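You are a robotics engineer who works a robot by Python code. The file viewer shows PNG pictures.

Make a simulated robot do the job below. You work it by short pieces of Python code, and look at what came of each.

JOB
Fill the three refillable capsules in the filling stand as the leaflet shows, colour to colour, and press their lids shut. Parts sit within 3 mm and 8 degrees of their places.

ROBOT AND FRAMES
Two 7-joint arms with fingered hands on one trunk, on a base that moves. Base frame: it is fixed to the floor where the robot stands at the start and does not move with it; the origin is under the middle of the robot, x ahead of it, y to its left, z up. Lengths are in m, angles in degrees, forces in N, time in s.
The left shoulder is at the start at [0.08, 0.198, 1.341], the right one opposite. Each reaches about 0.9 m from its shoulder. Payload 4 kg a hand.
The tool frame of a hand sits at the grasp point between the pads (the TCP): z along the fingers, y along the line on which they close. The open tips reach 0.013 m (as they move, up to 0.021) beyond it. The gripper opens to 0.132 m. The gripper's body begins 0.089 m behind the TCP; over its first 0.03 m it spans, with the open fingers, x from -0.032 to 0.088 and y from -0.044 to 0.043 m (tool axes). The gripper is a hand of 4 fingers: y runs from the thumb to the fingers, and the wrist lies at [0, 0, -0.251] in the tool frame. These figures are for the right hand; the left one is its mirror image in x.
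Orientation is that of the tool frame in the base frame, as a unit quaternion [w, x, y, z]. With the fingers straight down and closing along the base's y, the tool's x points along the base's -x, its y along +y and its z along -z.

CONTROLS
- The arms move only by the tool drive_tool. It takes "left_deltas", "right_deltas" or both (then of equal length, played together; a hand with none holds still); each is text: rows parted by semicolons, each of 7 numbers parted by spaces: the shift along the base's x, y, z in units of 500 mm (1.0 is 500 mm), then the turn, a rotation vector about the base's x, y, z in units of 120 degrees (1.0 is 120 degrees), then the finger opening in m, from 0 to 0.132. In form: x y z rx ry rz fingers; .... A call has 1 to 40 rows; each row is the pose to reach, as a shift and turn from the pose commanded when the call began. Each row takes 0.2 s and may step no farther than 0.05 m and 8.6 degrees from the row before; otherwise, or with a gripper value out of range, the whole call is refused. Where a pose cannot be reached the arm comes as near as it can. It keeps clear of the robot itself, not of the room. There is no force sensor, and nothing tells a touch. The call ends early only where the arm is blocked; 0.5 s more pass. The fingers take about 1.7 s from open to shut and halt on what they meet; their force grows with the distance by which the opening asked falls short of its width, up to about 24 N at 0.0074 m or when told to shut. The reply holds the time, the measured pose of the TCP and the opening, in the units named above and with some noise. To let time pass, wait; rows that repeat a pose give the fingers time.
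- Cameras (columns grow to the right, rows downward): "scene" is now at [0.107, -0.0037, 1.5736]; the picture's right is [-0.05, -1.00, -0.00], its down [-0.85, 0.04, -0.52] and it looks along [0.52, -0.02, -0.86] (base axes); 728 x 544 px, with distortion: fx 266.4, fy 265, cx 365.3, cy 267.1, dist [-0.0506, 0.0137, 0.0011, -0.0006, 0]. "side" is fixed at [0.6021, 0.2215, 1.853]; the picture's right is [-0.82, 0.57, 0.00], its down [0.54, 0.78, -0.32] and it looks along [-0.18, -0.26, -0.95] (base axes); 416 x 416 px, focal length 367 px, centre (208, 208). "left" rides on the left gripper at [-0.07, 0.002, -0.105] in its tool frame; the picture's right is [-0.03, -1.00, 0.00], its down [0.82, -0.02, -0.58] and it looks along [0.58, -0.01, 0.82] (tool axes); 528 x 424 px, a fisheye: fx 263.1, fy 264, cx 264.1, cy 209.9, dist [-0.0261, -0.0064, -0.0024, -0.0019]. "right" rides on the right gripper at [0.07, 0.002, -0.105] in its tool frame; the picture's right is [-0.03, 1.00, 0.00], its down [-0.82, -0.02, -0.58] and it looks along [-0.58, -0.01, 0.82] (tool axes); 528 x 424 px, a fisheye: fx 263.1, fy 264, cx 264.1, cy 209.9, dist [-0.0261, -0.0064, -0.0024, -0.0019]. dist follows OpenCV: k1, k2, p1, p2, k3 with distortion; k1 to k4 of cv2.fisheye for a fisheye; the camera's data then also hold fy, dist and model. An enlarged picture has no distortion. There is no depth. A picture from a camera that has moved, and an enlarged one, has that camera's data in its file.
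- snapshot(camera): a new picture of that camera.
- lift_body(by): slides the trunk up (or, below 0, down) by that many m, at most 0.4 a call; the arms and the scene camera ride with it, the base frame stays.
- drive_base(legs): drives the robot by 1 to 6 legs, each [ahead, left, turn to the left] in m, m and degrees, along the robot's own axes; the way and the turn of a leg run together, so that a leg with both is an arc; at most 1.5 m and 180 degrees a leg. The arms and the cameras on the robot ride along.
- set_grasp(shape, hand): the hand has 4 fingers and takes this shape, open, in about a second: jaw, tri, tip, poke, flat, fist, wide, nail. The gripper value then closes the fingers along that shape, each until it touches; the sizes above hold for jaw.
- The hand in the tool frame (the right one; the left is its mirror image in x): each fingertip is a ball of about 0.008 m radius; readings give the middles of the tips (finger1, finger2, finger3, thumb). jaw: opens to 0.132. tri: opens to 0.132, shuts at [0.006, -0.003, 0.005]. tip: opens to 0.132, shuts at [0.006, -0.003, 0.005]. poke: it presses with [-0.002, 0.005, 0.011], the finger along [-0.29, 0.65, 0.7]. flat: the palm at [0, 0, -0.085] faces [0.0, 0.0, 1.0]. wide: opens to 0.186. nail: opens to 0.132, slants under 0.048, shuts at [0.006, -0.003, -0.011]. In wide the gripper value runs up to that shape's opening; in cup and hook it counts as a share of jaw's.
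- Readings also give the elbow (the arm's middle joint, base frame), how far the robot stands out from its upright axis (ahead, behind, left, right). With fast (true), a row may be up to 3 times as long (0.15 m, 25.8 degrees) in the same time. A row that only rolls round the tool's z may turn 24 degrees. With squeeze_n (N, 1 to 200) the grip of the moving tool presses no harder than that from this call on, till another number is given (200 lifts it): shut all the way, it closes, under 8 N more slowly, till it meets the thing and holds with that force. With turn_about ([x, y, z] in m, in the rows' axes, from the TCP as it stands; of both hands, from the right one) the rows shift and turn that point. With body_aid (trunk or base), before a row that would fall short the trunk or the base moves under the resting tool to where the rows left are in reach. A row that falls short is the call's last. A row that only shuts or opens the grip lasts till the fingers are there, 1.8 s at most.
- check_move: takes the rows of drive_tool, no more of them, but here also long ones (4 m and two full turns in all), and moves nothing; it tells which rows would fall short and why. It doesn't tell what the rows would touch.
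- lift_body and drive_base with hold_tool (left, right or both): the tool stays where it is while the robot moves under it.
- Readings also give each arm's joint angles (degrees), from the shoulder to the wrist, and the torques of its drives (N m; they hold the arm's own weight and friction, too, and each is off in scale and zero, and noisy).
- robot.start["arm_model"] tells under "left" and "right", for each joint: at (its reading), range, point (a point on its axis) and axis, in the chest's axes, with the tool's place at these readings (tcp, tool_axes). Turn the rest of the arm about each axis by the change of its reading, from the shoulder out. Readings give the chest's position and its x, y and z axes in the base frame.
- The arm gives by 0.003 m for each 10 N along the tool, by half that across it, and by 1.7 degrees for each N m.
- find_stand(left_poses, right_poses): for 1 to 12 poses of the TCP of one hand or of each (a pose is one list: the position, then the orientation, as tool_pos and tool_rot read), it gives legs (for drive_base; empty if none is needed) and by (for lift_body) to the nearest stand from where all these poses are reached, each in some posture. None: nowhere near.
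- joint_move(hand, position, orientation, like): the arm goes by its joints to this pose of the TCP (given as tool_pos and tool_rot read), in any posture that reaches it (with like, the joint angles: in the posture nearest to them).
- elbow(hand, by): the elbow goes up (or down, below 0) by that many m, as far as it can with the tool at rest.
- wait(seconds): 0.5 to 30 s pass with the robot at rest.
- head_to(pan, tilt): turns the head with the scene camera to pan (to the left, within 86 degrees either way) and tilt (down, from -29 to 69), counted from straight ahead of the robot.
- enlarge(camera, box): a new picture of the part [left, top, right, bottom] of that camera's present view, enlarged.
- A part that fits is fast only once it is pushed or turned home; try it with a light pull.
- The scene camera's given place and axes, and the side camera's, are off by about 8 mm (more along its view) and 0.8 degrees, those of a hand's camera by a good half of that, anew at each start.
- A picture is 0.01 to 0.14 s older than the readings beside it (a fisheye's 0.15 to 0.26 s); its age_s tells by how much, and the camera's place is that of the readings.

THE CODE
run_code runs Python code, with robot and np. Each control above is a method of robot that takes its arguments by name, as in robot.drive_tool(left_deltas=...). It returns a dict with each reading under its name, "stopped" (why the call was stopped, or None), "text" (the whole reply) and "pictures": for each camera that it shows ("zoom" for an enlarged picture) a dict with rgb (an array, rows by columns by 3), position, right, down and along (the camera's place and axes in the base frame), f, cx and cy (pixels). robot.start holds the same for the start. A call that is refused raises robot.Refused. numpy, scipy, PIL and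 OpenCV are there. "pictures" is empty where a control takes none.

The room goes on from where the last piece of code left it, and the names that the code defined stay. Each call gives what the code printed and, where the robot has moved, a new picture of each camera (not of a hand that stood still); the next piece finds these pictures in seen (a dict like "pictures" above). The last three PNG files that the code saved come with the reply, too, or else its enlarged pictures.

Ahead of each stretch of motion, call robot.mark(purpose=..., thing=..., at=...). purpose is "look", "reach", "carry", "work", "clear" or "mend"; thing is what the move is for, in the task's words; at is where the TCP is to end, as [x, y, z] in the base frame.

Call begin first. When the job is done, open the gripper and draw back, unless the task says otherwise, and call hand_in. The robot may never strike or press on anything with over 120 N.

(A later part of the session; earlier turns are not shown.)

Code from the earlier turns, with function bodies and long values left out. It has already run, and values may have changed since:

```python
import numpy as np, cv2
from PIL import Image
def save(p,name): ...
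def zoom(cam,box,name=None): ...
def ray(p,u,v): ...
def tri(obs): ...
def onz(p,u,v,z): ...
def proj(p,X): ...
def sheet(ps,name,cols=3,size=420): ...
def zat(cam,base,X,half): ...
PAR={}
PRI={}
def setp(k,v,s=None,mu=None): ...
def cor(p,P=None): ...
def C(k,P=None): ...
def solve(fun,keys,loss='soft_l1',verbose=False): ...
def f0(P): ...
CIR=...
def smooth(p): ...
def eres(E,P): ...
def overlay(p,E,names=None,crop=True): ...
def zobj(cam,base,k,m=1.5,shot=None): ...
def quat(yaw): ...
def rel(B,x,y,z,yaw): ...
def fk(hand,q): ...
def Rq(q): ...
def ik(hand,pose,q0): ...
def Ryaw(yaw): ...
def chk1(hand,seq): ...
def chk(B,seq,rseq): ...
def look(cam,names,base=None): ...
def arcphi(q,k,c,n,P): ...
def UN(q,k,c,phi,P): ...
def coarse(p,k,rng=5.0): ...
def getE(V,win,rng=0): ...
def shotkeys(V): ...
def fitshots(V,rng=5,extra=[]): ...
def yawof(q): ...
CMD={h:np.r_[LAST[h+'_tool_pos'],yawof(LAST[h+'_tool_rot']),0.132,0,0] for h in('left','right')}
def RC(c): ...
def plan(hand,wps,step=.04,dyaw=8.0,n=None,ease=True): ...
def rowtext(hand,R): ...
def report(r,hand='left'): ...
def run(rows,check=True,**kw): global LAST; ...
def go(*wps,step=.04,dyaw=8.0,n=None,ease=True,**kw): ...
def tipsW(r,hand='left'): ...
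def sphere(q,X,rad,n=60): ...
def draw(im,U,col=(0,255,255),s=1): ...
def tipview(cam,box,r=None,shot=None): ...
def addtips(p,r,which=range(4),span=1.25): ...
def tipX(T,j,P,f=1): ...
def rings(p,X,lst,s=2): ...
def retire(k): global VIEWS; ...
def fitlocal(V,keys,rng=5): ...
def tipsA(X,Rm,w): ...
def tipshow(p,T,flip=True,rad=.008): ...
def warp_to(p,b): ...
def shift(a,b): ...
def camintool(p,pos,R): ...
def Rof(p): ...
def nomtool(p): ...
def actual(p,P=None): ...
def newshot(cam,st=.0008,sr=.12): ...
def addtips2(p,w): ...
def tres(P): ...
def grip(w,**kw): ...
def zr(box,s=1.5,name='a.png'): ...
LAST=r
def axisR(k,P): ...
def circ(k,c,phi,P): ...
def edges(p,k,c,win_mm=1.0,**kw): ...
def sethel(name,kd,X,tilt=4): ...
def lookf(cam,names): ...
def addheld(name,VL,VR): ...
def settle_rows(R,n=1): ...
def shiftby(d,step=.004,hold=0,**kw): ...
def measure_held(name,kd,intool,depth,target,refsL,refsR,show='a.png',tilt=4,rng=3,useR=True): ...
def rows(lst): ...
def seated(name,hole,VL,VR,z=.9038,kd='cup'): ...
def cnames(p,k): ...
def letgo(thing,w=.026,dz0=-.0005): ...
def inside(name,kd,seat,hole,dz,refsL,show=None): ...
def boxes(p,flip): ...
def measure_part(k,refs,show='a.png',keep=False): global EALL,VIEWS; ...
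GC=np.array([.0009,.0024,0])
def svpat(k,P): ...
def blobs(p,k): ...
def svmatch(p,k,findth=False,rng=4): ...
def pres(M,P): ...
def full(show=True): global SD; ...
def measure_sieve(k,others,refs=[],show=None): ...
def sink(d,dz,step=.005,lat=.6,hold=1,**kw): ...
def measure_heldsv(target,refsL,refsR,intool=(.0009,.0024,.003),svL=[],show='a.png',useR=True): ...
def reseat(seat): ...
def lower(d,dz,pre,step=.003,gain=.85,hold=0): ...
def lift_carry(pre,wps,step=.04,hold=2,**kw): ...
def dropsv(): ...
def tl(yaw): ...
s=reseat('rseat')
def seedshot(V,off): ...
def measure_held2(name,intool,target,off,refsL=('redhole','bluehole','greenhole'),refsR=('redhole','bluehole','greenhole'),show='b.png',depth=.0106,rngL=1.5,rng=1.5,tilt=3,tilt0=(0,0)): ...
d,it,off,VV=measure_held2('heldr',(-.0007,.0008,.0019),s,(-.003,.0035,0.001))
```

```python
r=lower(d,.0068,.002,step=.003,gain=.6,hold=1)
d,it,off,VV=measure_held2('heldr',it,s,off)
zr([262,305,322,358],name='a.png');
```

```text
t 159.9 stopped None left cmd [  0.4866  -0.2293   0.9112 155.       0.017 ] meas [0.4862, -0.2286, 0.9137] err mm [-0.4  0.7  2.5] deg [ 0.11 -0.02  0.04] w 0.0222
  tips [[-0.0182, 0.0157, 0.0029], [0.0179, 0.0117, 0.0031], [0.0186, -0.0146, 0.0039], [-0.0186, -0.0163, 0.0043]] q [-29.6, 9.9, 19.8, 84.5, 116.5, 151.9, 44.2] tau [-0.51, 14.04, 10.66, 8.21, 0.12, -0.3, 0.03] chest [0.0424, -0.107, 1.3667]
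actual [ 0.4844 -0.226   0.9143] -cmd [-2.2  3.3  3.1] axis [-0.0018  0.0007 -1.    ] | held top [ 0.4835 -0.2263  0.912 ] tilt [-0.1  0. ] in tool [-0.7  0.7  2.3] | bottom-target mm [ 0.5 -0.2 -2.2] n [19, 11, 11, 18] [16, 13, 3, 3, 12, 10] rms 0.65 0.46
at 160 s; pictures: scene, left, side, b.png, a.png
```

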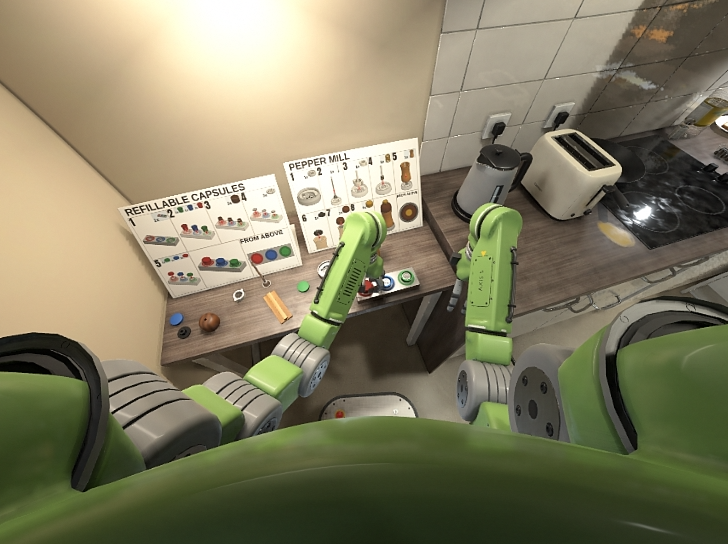

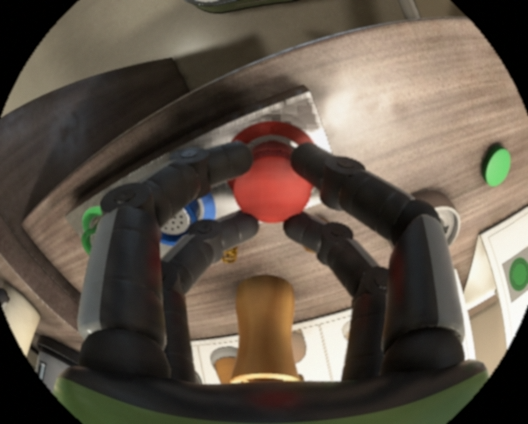

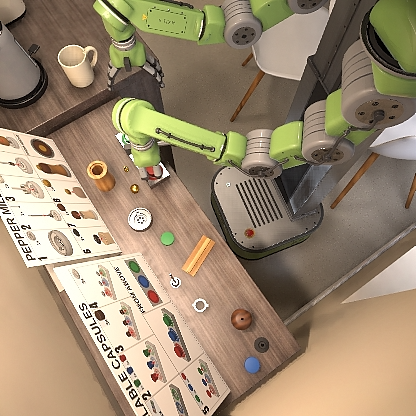

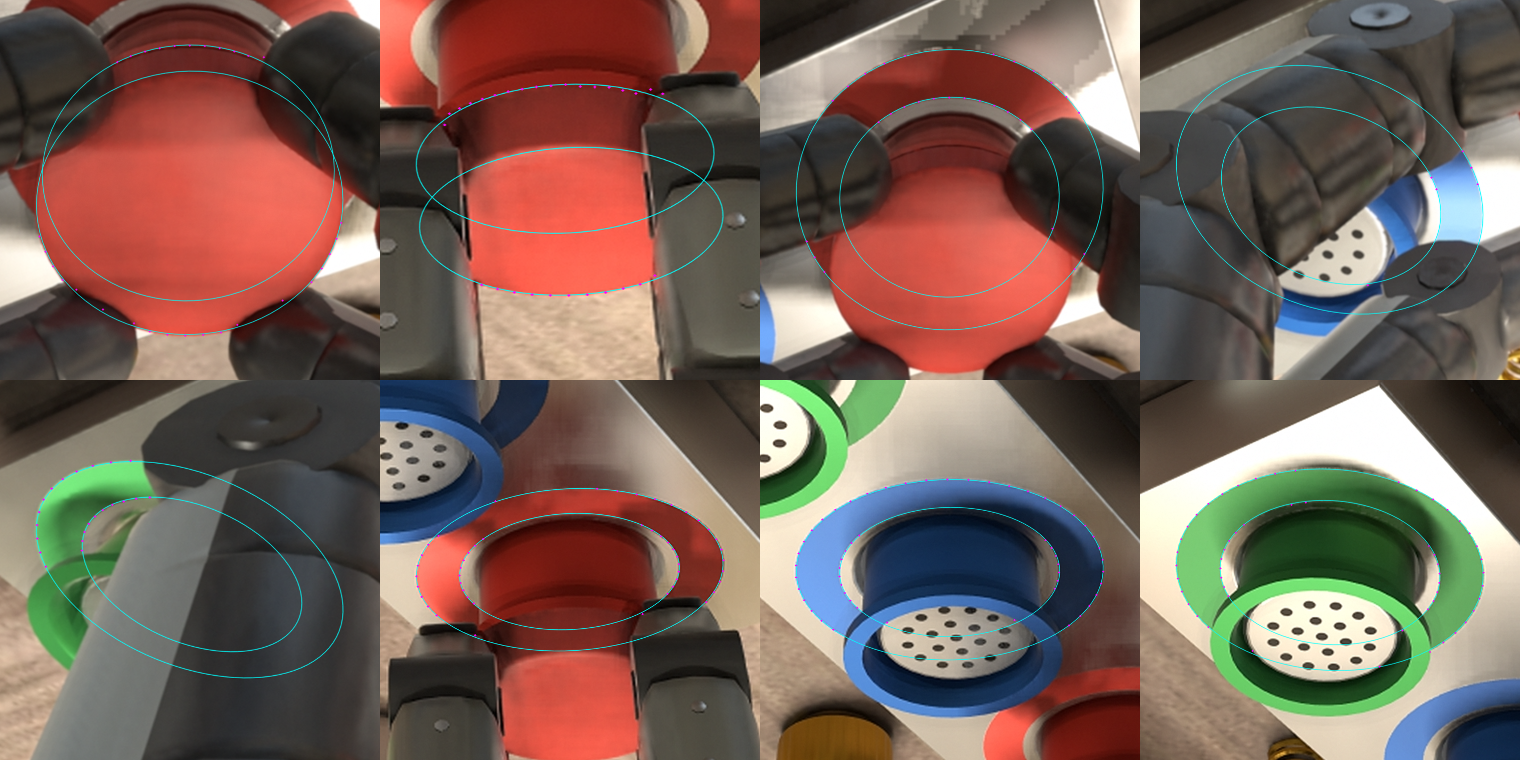

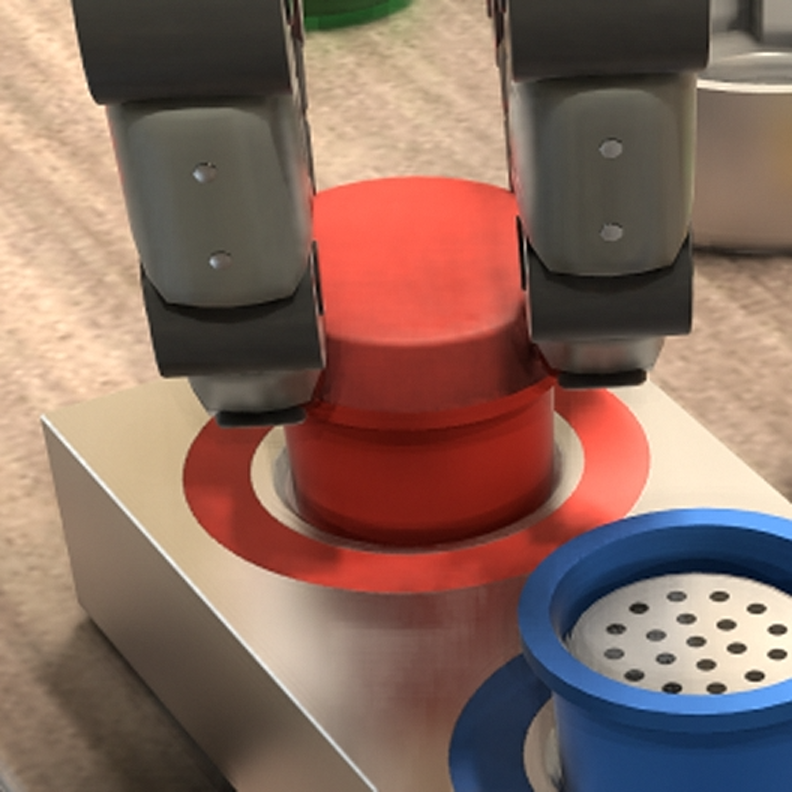

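```python
c=CMD['left'].copy()
robot.mark(purpose='reach',thing='red lid (to press it shut)',at=[float(c[0]),float(c[1]),float(c[2]+.017)])
r=run({'left':rows([(0,0,-.0003,.022),(0,0,0,.028),(0,0,.006,.028),(0,0,.015,.028),(0,0,.0185,.02),(0,0,.0185,.008),(0,0,.018,0.0),(0,0,.018,0.0)])},squeeze_n=10)
def lidstate(name,seat,off=None,show='b.png',useL=True):
    VR=lookf('right',['redhole','bluehole','greenhole']); ER=fitlocal(VR,shotkeys(VR),3); VL=[];EL=[]
    if useL:
        VL=lookf('left',['redhole','bluehole','greenhole'])
        if off is not None: seedshot(VL,off)
        EL=fitlocal(VL,shotkeys(VL),1.5); X,Rm=actual(VL[0][0]); G=X+Rm@GC
        print('actual',X,'-cmd',np.round((X-CMD['left'][:3])*1000,1),'axis',Rm[:,2],'grasp centre - seat',np.round((G-C(seat))*1000,1),[len(e['phi']) for e in EL])
    hk=sethel(name,'lid',C(seat)+[0,0,.0084],3); VH=addheld(name,VL,VR); EH=fitlocal(VH,hk,1.5)
    print(name,'top - seat',np.round((C(name)-C(seat))*1000,2),'tilt',np.round(np.degrees([PAR[name+'.tx'],PAR[name+'.ty']]),1),[len(e['phi']) for e in EH],'rms',round(float(np.sqrt(np.mean(eres(EH,PAR)**2))),2))
    if show: sheet([overlay(p,EL+ER+EH) for p,k in VH+VL+VR],show,4,380)
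    return (X-CMD['left'][:3]) if useL else None
off=lidstate('heldr','rseat',off)
R0=zr([262,305,322,358],name='a.png');
```

```text
t 163.4 stopped None left cmd [  0.4866  -0.2293   0.9292 155.       0.    ] meas [0.4867, -0.2273, 0.9304] err mm [0.1 2.  1.2] deg [ 0.11 -0.02  0.04] w 0.0
  tips [[-0.0183, 0.0054, 0.0046], [0.0181, 0.0046, 0.0049], [0.0177, -0.0046, 0.0053], [-0.0187, -0.0047, 0.0051]] q [-29.5, 8.3, 25.1, 83.0, 111.2, 158.0, 38.8] tau [-1.14, 15.0, 11.34, 7.93, 0.09, -0.17, 0.01] chest [0.0426, -0.1072, 1.3667]
actual [ 0.4847 -0.225   0.9315] -cmd [-1.9  4.3  2.3] axis [-0.0031  0.0014 -1.    ] grasp centre - seat [ 1.5 -1.4 27.9] [21, 14, 14, 9, 18, 11]
heldr top - seat [0.55 0.61 8.22] tilt [-0.2  0.2] [16, 6, 23, 22] rms 0.31
at 163 s; pictures: scene, left, side, b.png, a.png
```

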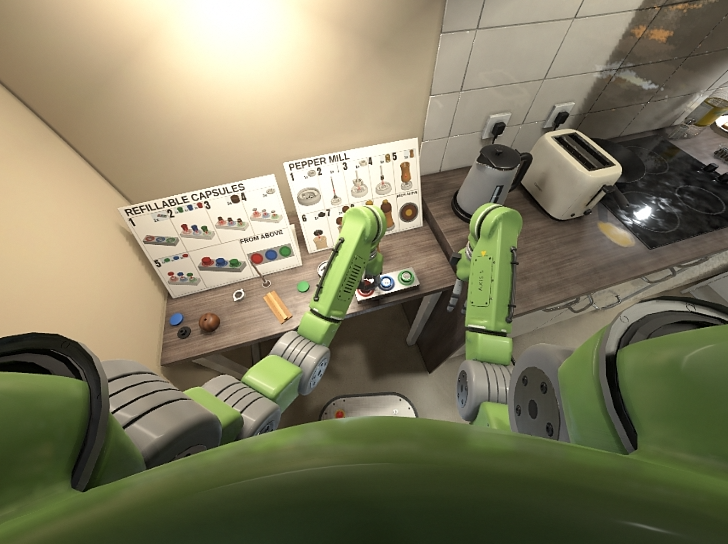

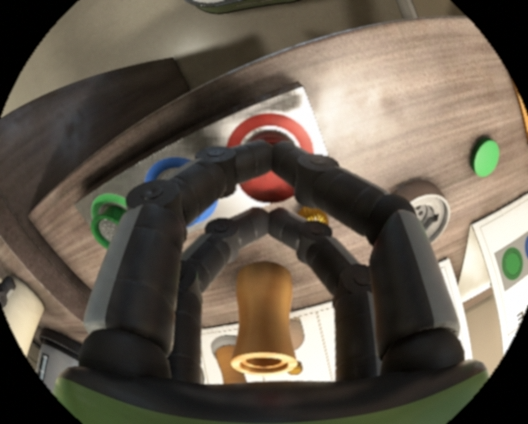

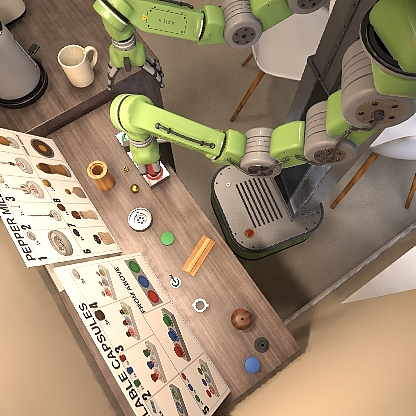

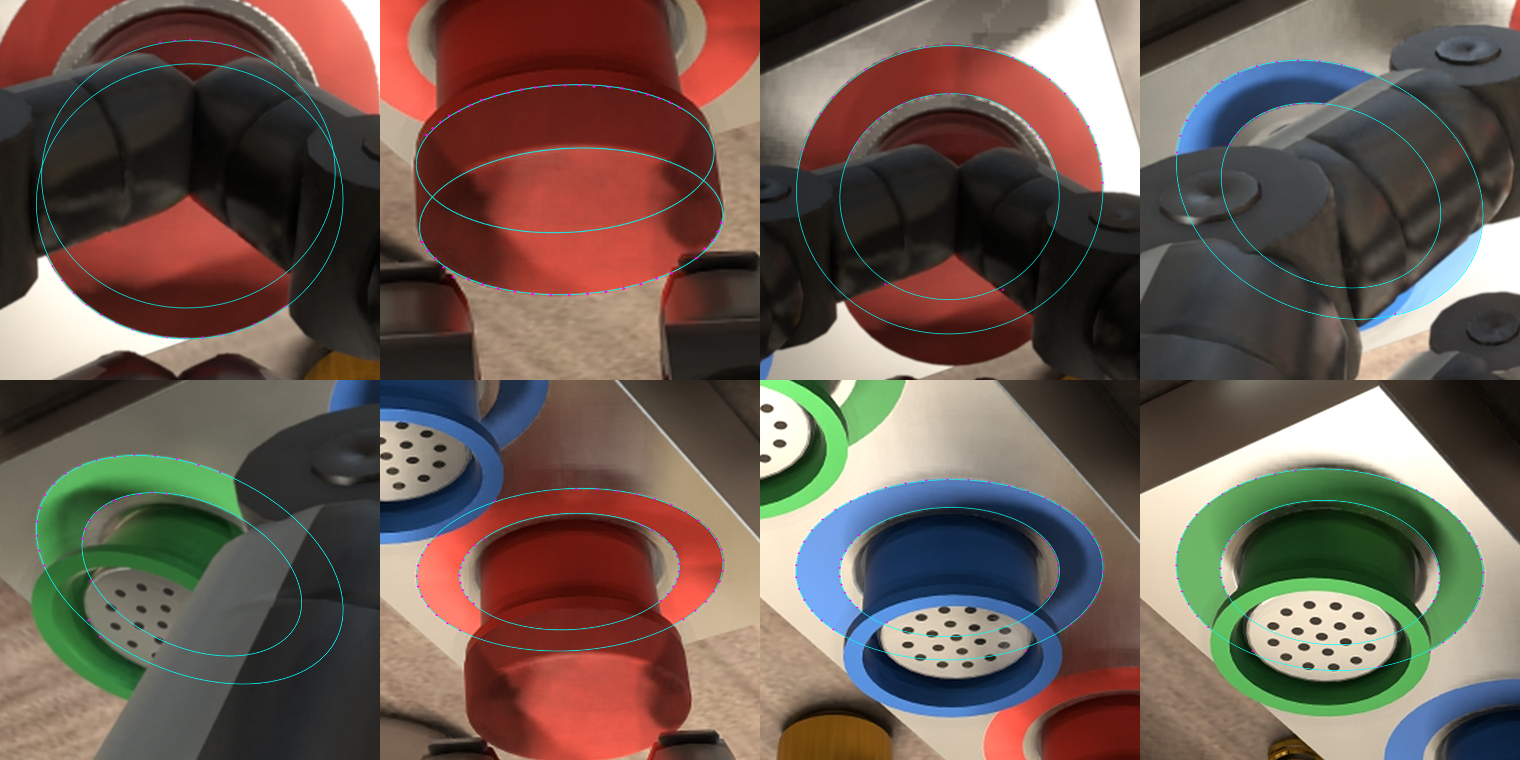

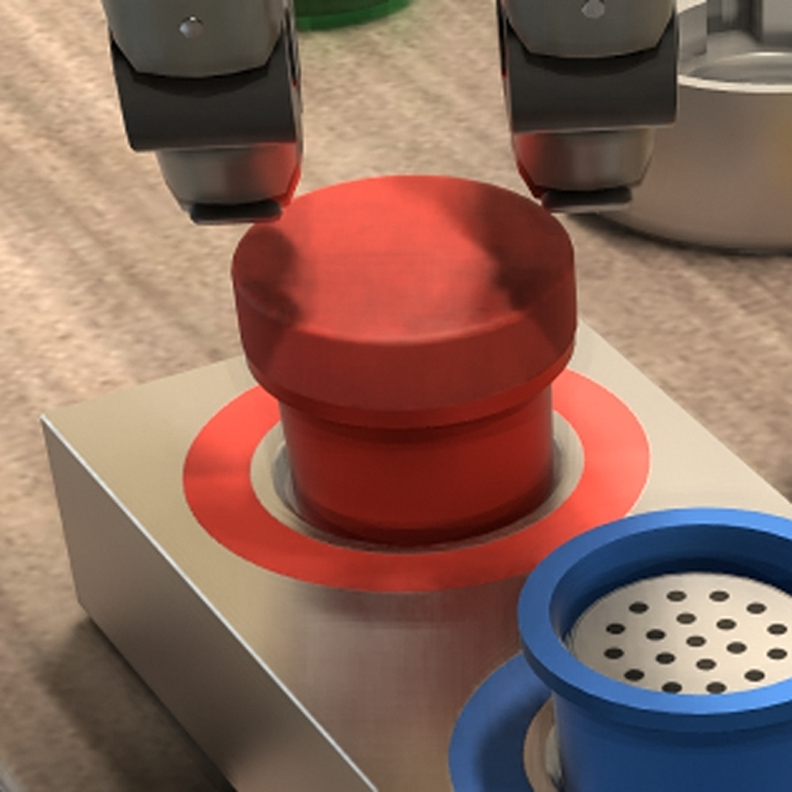

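```python
def jac(r,hand='left'):
    M=robot.start['arm_model'][hand]; q=np.array(r[hand+'_joint angles'],float); J=M['joints'] if 'joints' in M else None
    return M
print(jac(LAST)); print([k for k in LAST.keys()])
r0=LAST
c=CMD['left'].copy()
robot.mark(purpose='work',thing='press red lid shut',at=[float(c[0]-.0007),float(c[1]+.0007),float(c[2]-.012)])
r=run({'left':rows([(-.0007,.0007,-.003,0),(-.0007,.0007,-.006,0),(-.0007,.0007,-.009,0),(-.0007,.0007,-.012,0)])})
print(np.array(r['left_joint torques'])-r0['left_joint torques'])
R1=zr([262,305,322,358],name='a.png');
```

```text
{'at': [-18.79, -45.28, 90.23, 72.71, 107.33, 162.27, -143.89], 'range': [[-107.0, 107.0], [-66.0, 124.0], [-26.0, 95.0], [2.0, 147.0], [-164.0, 164.0], [-164.0, 164.0], [-172.0, 172.0]], 'point': [[0.0788, 0.1978, 0.1002], [0.0789, 0.1977, 0.0002], [-0.034, 0.2361, -0.1181], [0.1026, 0.1897, -0.2114], [0.2003, 0.1565, -0.1979], [0.3741, 0.0973, -0.1014], [0.3742, 0.0973, -0.1714]], 'axis': [[-0.0008, 0.0002, 1.0], [-0.322, -0.9467, -0.0001], [-0.322, -0.9467, -0.0001], [-0.322, -0.9467, -0.0001], [-0.8381, 0.2851, -0.465], [-0.7001, 0.5105, 0.4993], [-0.0011, 0.0004, 1.0]], 'slides': [False, False, False, False, False, False, False], 'tcp': [0.3744, 0.0972, -0.3527], 'tool_axes': [[-1.0, -0.0001, -0.001], [-0.0001, 1.0, -0.0004], [0.0011, -0.0004, -1.0]]}
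['stopped', 'text', 'time', 'left_tool_pos', 'left_tool_rot', 'left_width', 'left_shape', 'left_fingertips', 'left_joint angles', 'left_joint torques', 'left_elbow', 'right_tool_pos', 'right_tool_rot', 'right_width', 'right_shape', 'right_fingertips', 'right_joint angles', 'right_joint torques', 'right_elbow', "left joints allow a turn about the tool's z of", 'trunk travel left (down, up)', 'robot x, y, heading', 'stands out', 'chest position', 'chest axes', 'head pan, tilt', 'pictures']
t 164.6 stopped None left cmd [  0.4859  -0.2286   0.9172 155.       0.    ] meas [0.4857, -0.228, 0.9236] err mm [-0.2  0.6  6.4] deg [-0.07 -0.34  0.04] w 0.0
  tips [[-0.0183, 0.0054, 0.0046], [0.0181, 0.0046, 0.0049], [0.0177, -0.0046, 0.0053], [-0.0187, -0.0047, 0.0051]] q [-29.5, 9.2, 22.2, 84.3, 113.8, 154.9, 41.5] tau [-1.69, 10.52, 6.51, 4.29, 0.32, -0.1, -0.03] chest [0.0424, -0.1074, 1.3669]
[-0.55 -4.48 -4.83 -3.64  0.23  0.07 -0.04]
at 165 s; pictures: scene, left, side, a.png
```

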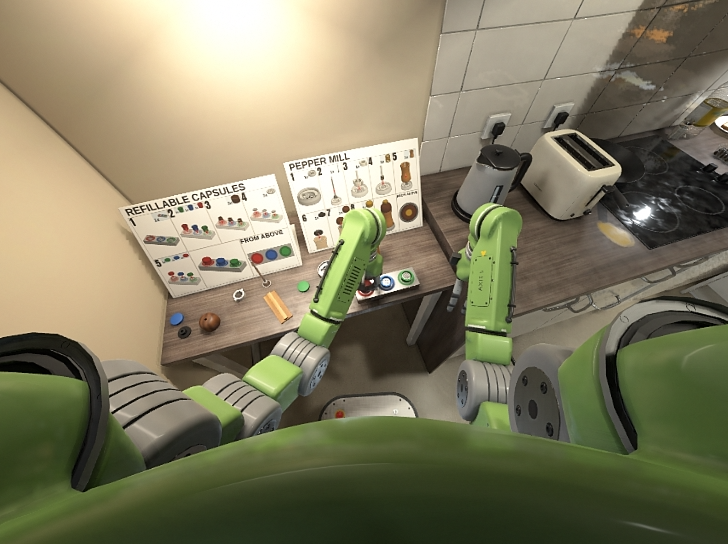

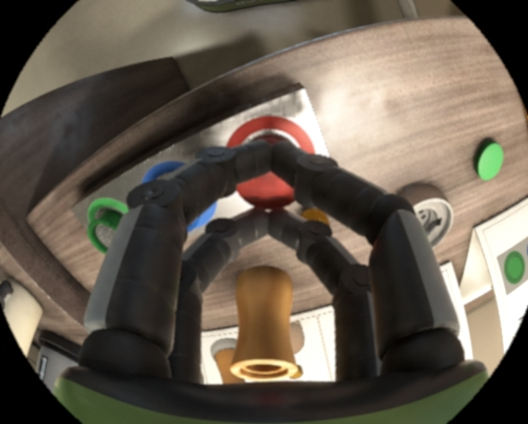

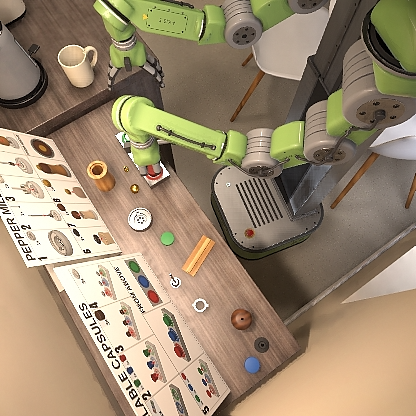

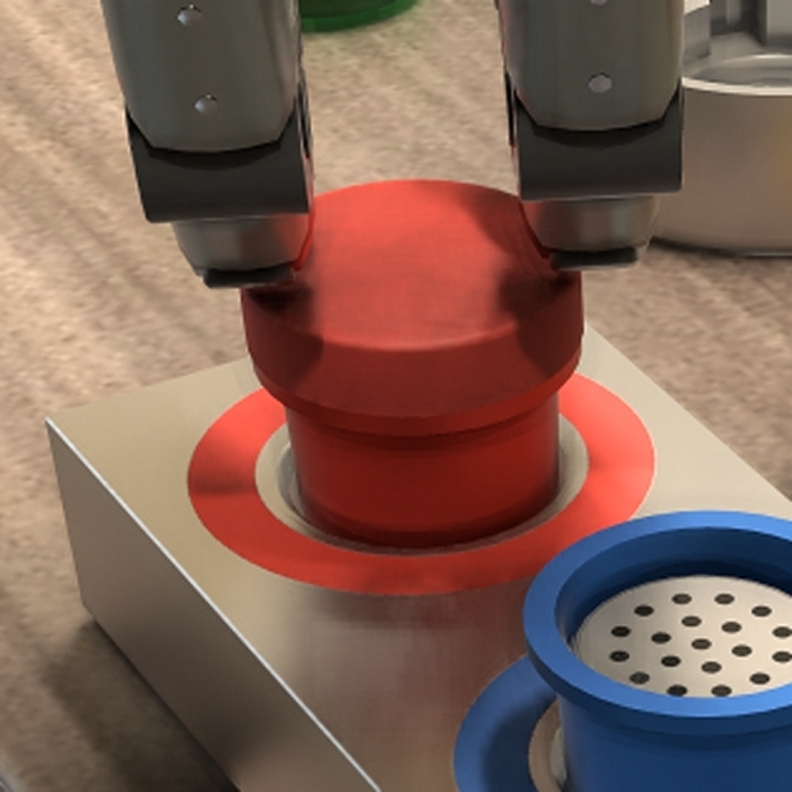

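```python
def force(r,r0,hand='left'):
    q=np.array(r[hand+'_joint angles'],float); X,R,_=fk(hand,q); J=np.zeros((3,7))
    for i in range(7):
        q2=q.copy(); q2[i]+=.01; J[:,i]=(fk(hand,q2)[0]-X)/np.radians(.01)
    dt=np.array(r[hand+'_joint torques'])-r0[hand+'_joint torques']
    F=np.linalg.lstsq(J.T,dt,rcond=None)[0]; Fz=J[2]@dt/(J[2]@J[2]); print('Jz',J[2],'F (chest axes)',np.round(F,1),'Fz only',round(Fz,1)); return Fz
force(r,r0)
lidstate('heldr','rseat',useL=False)
```

```text
Jz [ 0.0001  0.4374  0.4104  0.292  -0.0007 -0.0012 -0.    ] F (chest axes) [  2.7  -3.  -14.3] Fz only -11.2
heldr top - seat [ 0.48 -0.09  8.26] tilt [0.1 0.2] [12, 22] rms 0.18
at 165 s; pictures: b.png
```

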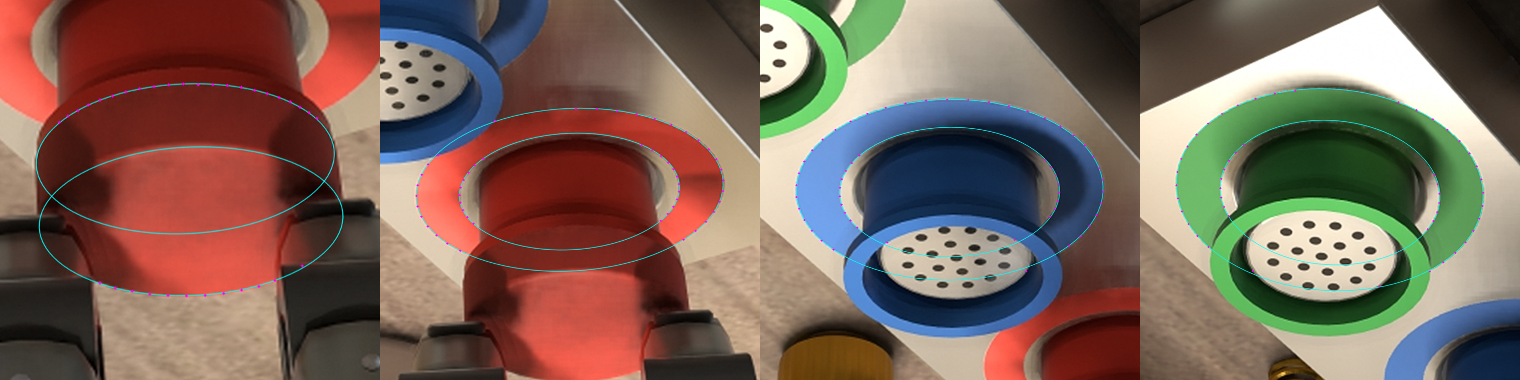

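```python
c=CMD['left'].copy()
robot.mark(purpose='work',thing='press red lid shut',at=[float(c[0]),float(c[1]),float(c[2]-.007)])
r=run({'left':rows([(0,0,-.0035,0),(0,0,-.007,0)])}); force(r,r0)
lidstate('heldr','rseat',useL=False)
R2=zr([262,305,322,358],name='a.png');
```

```text
t 165.2 stopped None left cmd [  0.4859  -0.2286   0.9102 155.       0.    ] meas [0.4858, -0.2282, 0.9232] err mm [-0.1  0.4 13. ] deg [-0.21 -0.42  0.18] w 0.0
  tips [[-0.0183, 0.0054, 0.0046], [0.0181, 0.0046, 0.0049], [0.0177, -0.0046, 0.0053], [-0.0187, -0.0047, 0.0051]] q [-29.5, 9.8, 21.3, 84.3, 114.7, 153.9, 42.4] tau [-2.34, 5.13, 1.12, 0.28, 0.62, -0.2, 0.02] chest [0.0381, -0.1053, 1.3671]
Jz [ 0.0001  0.4392  0.4105  0.2927 -0.0006 -0.0013 -0.    ] F (chest axes) [  4.9  -5.8 -29.7] Fz only -24.1
heldr top - seat [-1.31 -3.51 10.05] tilt [-0.5  0.7] [13, 23] rms 0.55
at 165 s; pictures: scene, side, b.png, a.png
```

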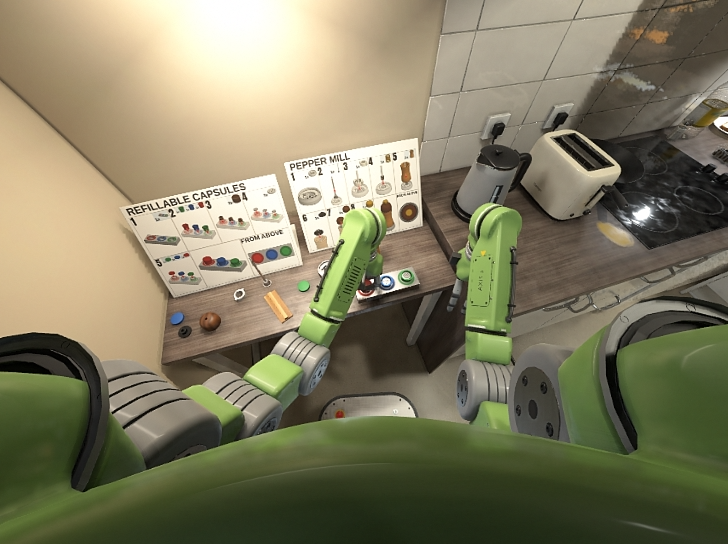

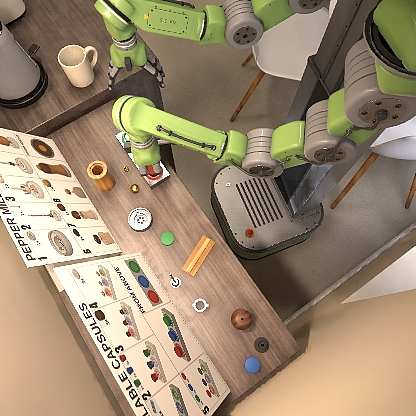

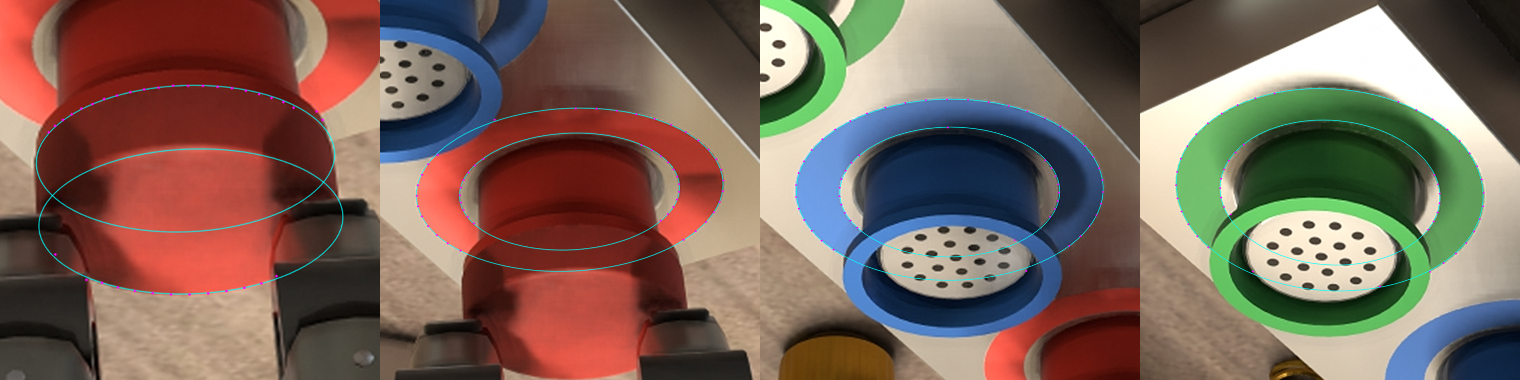

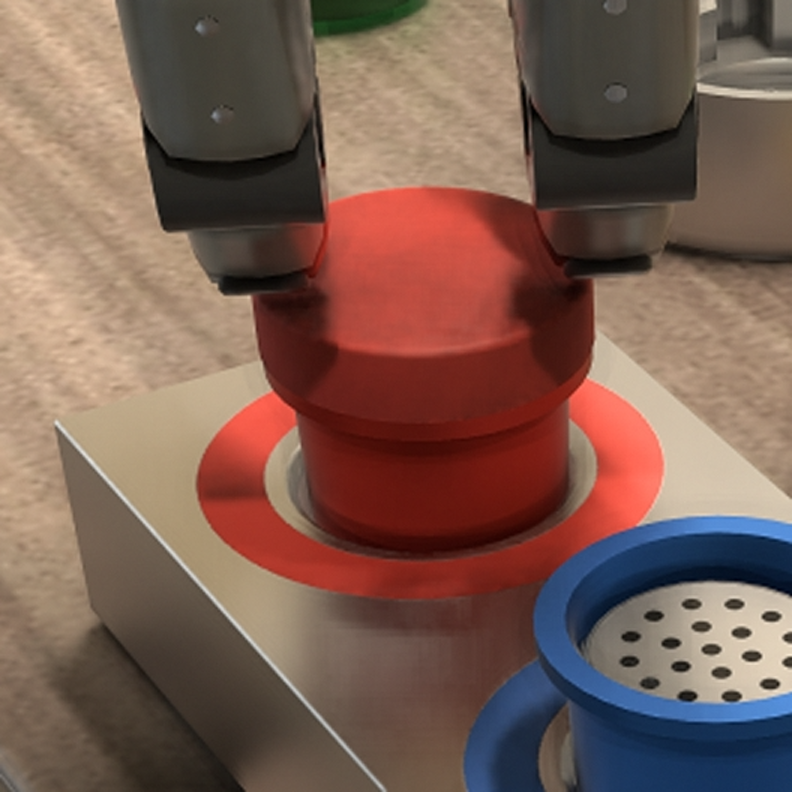

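```python
c=CMD['left'].copy()
robot.mark(purpose='reach',thing='red lid (light pull to try it)',at=[float(c[0]+.0005),float(c[1]-.0005),.9135])
z0=c[2]
R=rows([(0,0,.007,0),(0,0,.014,0),(0,0,.018,.004),(0,0,.018,.018),(.0005,-.0005,.017,.031),(.0005,-.0005,.012,.031),(.0005,-.0005,.007,.031),(.0005,-.0005,.0035,.031),(.0005,-.0005,.0035,.031)])
r=run({'left':R})
off=lidstate('heldr','rseat',off)
R3=zr([262,305,322,358],name='a.png');
```

```text
t 167.4 stopped None left cmd [  0.4864  -0.2291   0.9137 155.       0.031 ] meas [0.4841, -0.2283, 0.9152] err mm [-2.3  0.8  1.5] deg [-0.   -0.    0.04] w 0.0303
  tips [[-0.0183, 0.0226, 0.0053], [0.019, 0.0227, 0.0053], [0.0173, -0.0225, 0.0049], [-0.0182, -0.0222, 0.0042]] q [-29.6, 9.6, 20.1, 84.9, 115.9, 152.7, 43.6] tau [-1.42, 14.46, 11.19, 8.33, 0.12, -0.22, 0.04] chest [0.0433, -0.1086, 1.3664]
actual [ 0.4847 -0.2257  0.9178] -cmd [-1.7  3.4  4.1] axis [-0.      0.0096 -1.    ] grasp centre - seat [ 1.5 -2.1 14.2] [18, 23, 2, 0, 2, 4]
heldr top - seat [-0.22  0.13  8.62] tilt [0.2 1. ] [24, 13, 12, 17] rms 0.56
at 167 s; pictures: scene, left, side, b.png, a.png
```

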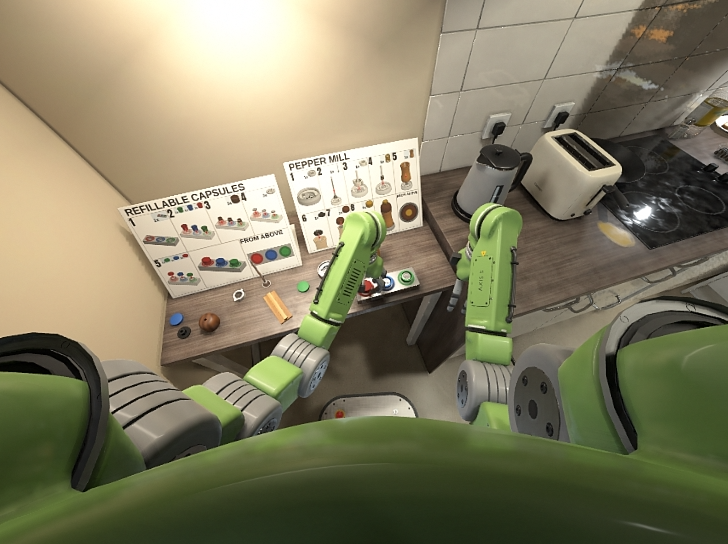

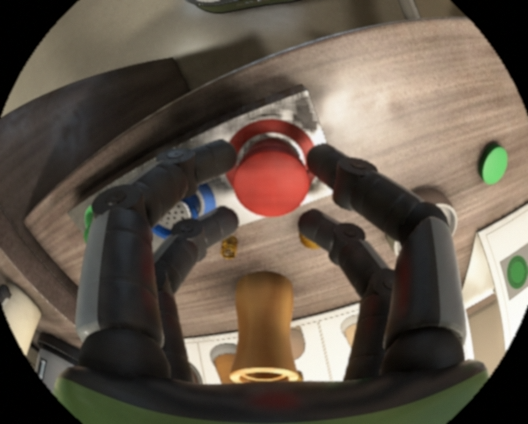

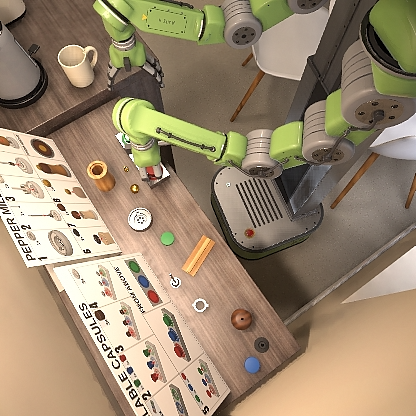

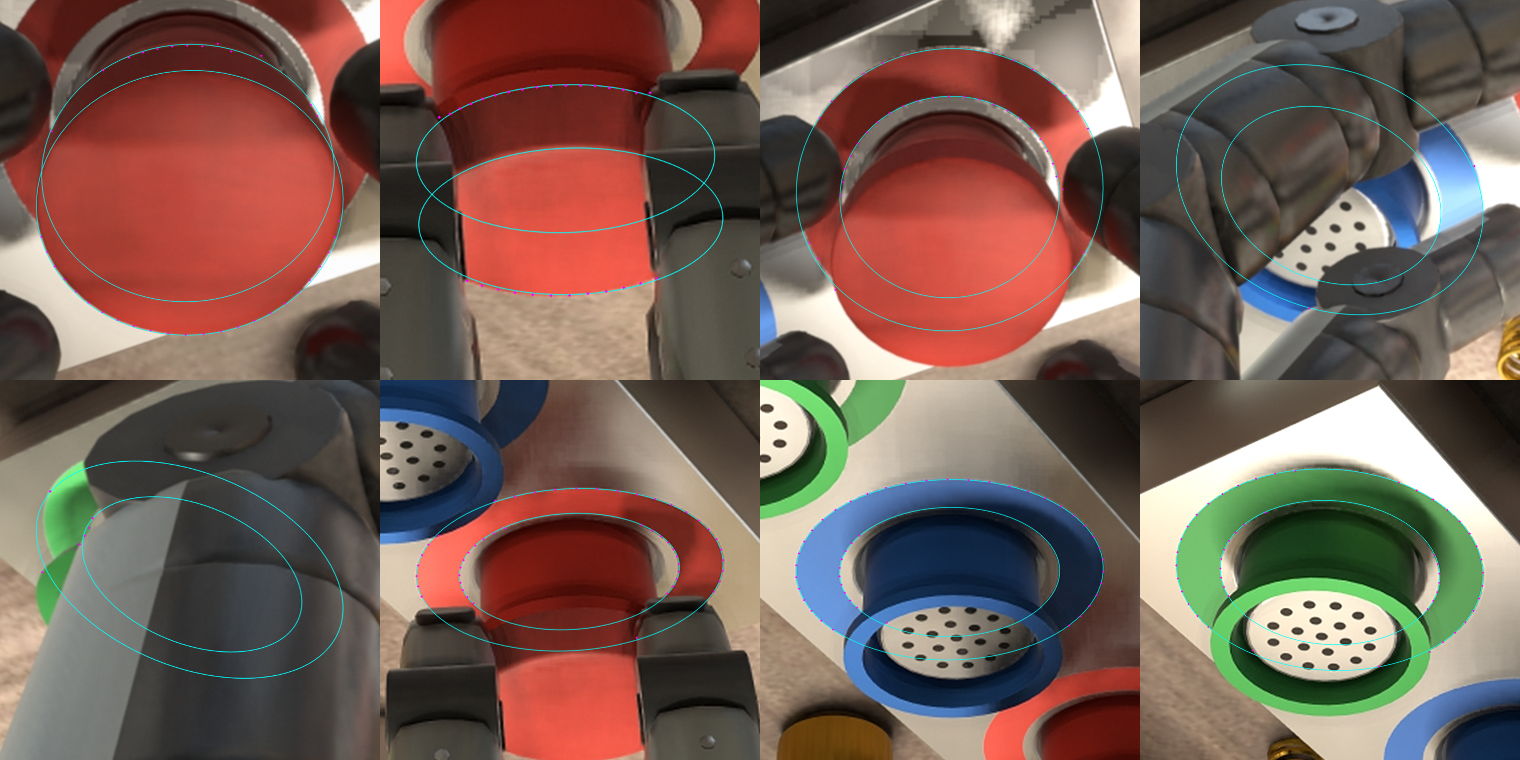

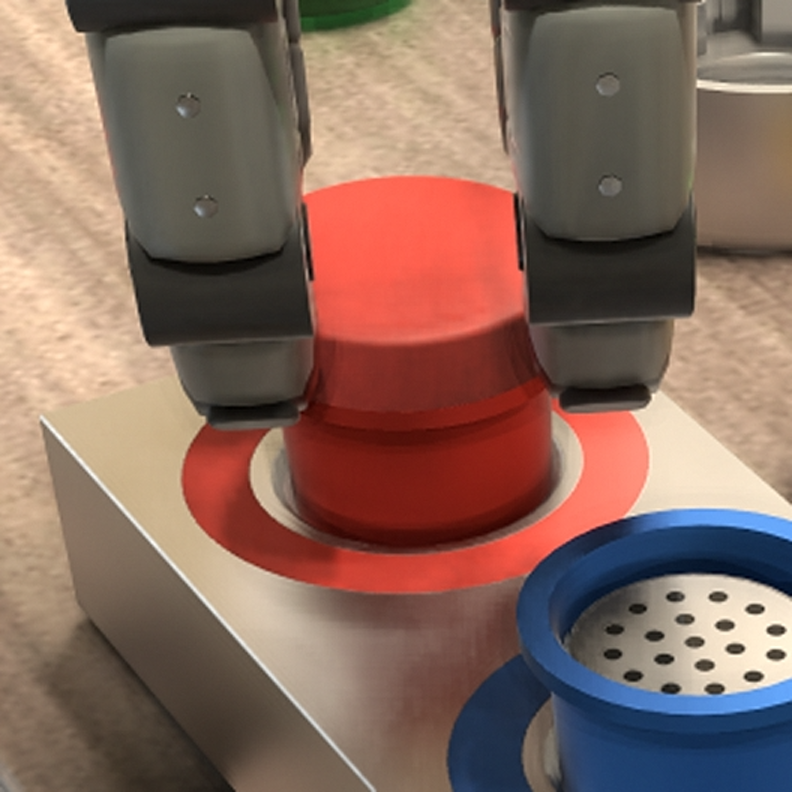

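```python
c=CMD['left'].copy()
robot.mark(purpose='work',thing='light pull on the red lid',at=[float(c[0]-.001),float(c[1]+.0005),float(c[2]+.0015)])
r=run({'left':rows([(-.001,.0005,-.0008,.025),(-.001,.0005,-.0008,.019)])},squeeze_n=6)
R4=zr([262,305,322,358],name=None)
r=run({'left':rows([(0,0,.002,.019),(0,0,.002,.019)])})
R5=zr([262,305,322,358],name=None)
Image.fromarray(np.hstack([R4,R5])).save('a.png')
off=lidstate('heldr','rseat',off)
```

```text
t 168.6 stopped None left cmd [  0.4854  -0.2286   0.9129 155.       0.019 ] meas [0.4843, -0.2273, 0.9145] err mm [-1.1  1.3  1.6] deg [-0.   -0.    0.04] w 0.0216
  tips [[-0.0185, 0.0159, 0.0045], [0.0182, 0.017, 0.0048], [0.0179, -0.0169, 0.0049], [-0.018, -0.0174, 0.0045]] q [-29.6, 9.4, 20.2, 85.1, 115.8, 152.8, 43.5] tau [-1.23, 14.8, 11.2, 8.15, 0.12, -0.12, 0.0] chest [0.0434, -0.1086, 1.3664]
t 169.1 stopped None left cmd [  0.4854  -0.2286   0.9149 155.       0.019 ] meas [0.4847, -0.2288, 0.917] err mm [-0.7 -0.2  2.1] deg [-0.   -0.   -0.07] w 0.0216
  tips [[-0.0185, 0.0159, 0.0045], [0.0182, 0.017, 0.0048], [0.0179, -0.0169, 0.0049], [-0.018, -0.0174, 0.0045]] q [-29.5, 9.2, 20.6, 85.1, 115.4, 153.3, 43.1] tau [-1.15, 14.72, 11.33, 8.0, 0.02, -0.14, 0.02] chest [0.0434, -0.1086, 1.3664]
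actual [ 0.4827 -0.2246  0.9163] -cmd [-2.7  4.   1.4] axis [-0.0046  0.0004 -1.    ] grasp centre - seat [-0.4 -1.  12.7] [14, 10, 2, 1, 13, 10]
heldr top - seat [-0.45  0.35  9.32] tilt [-0.7 -0.5] [22, 14, 10, 16] rms 0.67
at 169 s; pictures: scene, left, side, a.png, b.png
```

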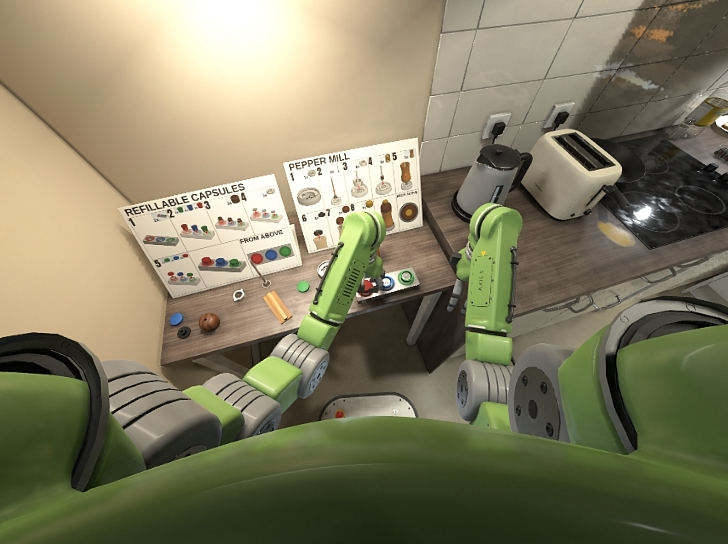

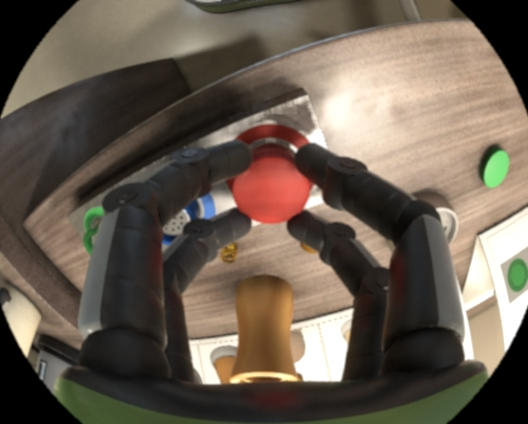

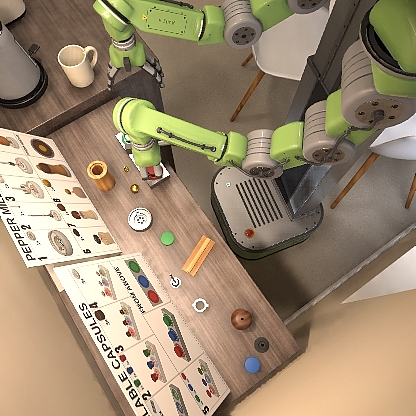

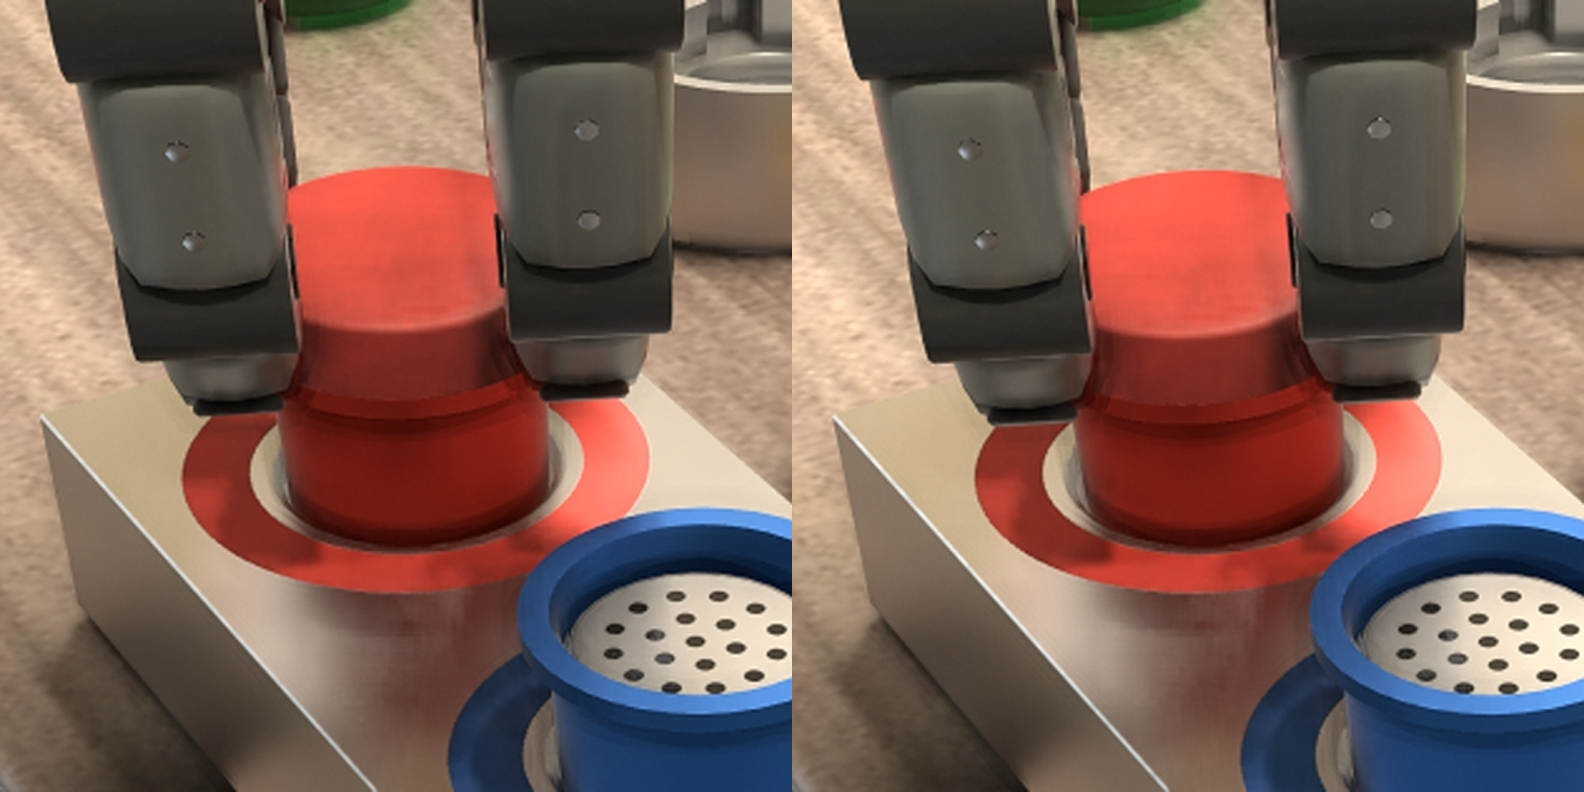

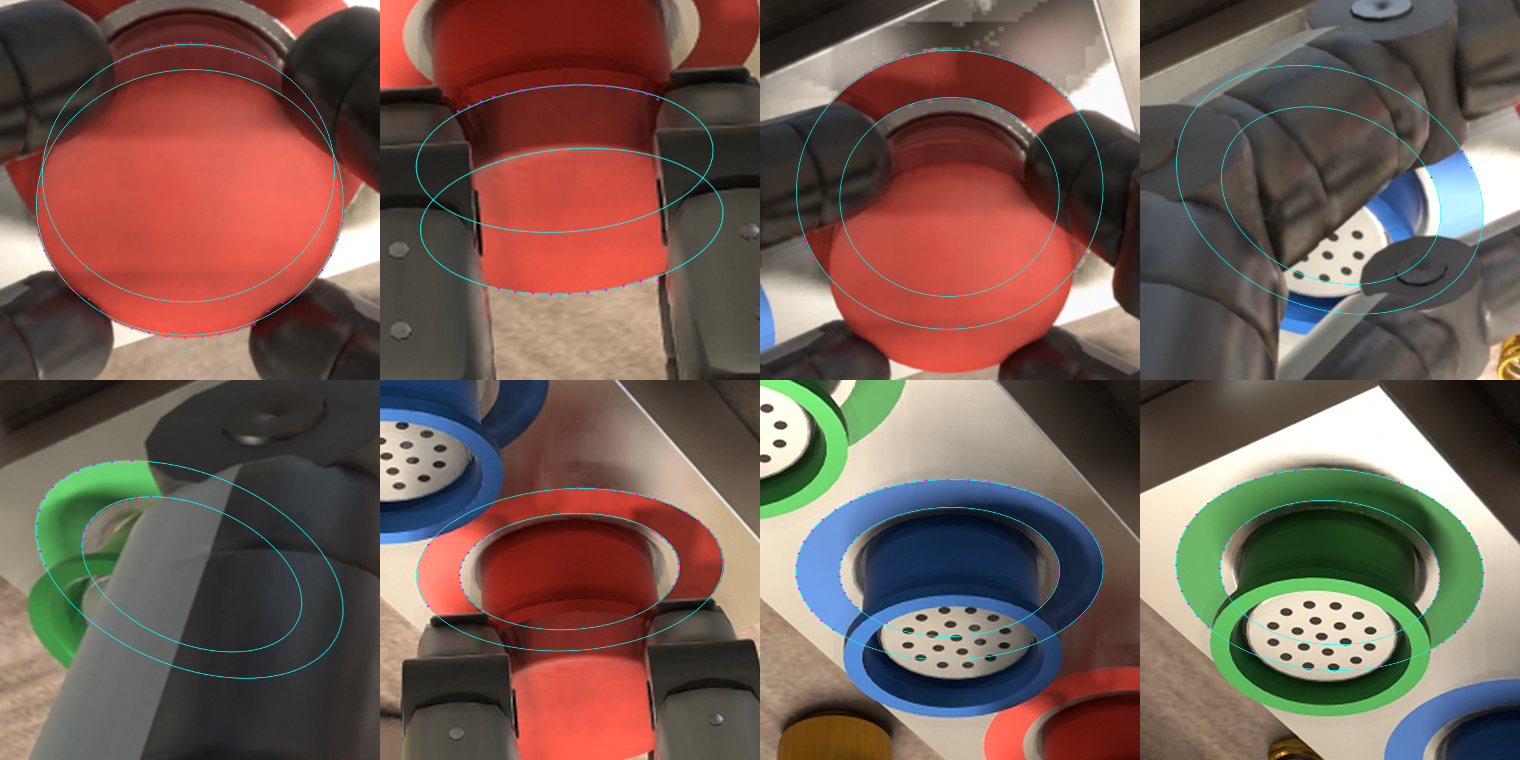

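```python
r=run({'left':rows([(0,0,.0014,.019),(0,0,.0014,.019)])})
R6=zr([262,305,322,358],name=None)
def boost(im): 
    a=im[300:600,230:600].astype(float); return cv2.resize(np.uint8(255*(a/255)**.7),None,fx=1.4,fy=1.4,interpolation=cv2.INTER_CUBIC)
Image.fromarray(np.hstack([boost(R3),boost(R5),boost(R6)])).save('a.png')
off=lidstate('heldr','rseat',off)
```

```text
t 169.6 stopped None left cmd [  0.4854  -0.2286   0.9163 155.       0.019 ] meas [0.4849, -0.2275, 0.9175] err mm [-0.5  1.1  1.2] deg [-0.09  0.14  0.04] w 0.0216
  tips [[-0.0185, 0.0159, 0.0045], [0.0182, 0.017, 0.0048], [0.0179, -0.0169, 0.0049], [-0.018, -0.0174, 0.0045]] q [-29.4, 9.3, 20.9, 84.9, 115.2, 153.7, 42.7] tau [-0.92, 15.44, 11.53, 7.97, -0.06, -0.25, -0.02] chest [0.0433, -0.1086, 1.3664]
actual [ 0.4831 -0.2243  0.9175] -cmd [-2.3  4.3  1.2] axis [-0.0031 -0.001  -1.    ] grasp centre - seat [-0.1 -0.7 13.9] [16, 12, 1, 1, 13, 11]
heldr top - seat [ 0.2  -0.07  8.62] tilt [ 2.1 -7. ] [22, 15, 0, 17] rms 0.94
at 170 s; pictures: scene, side, a.png, b.png
```

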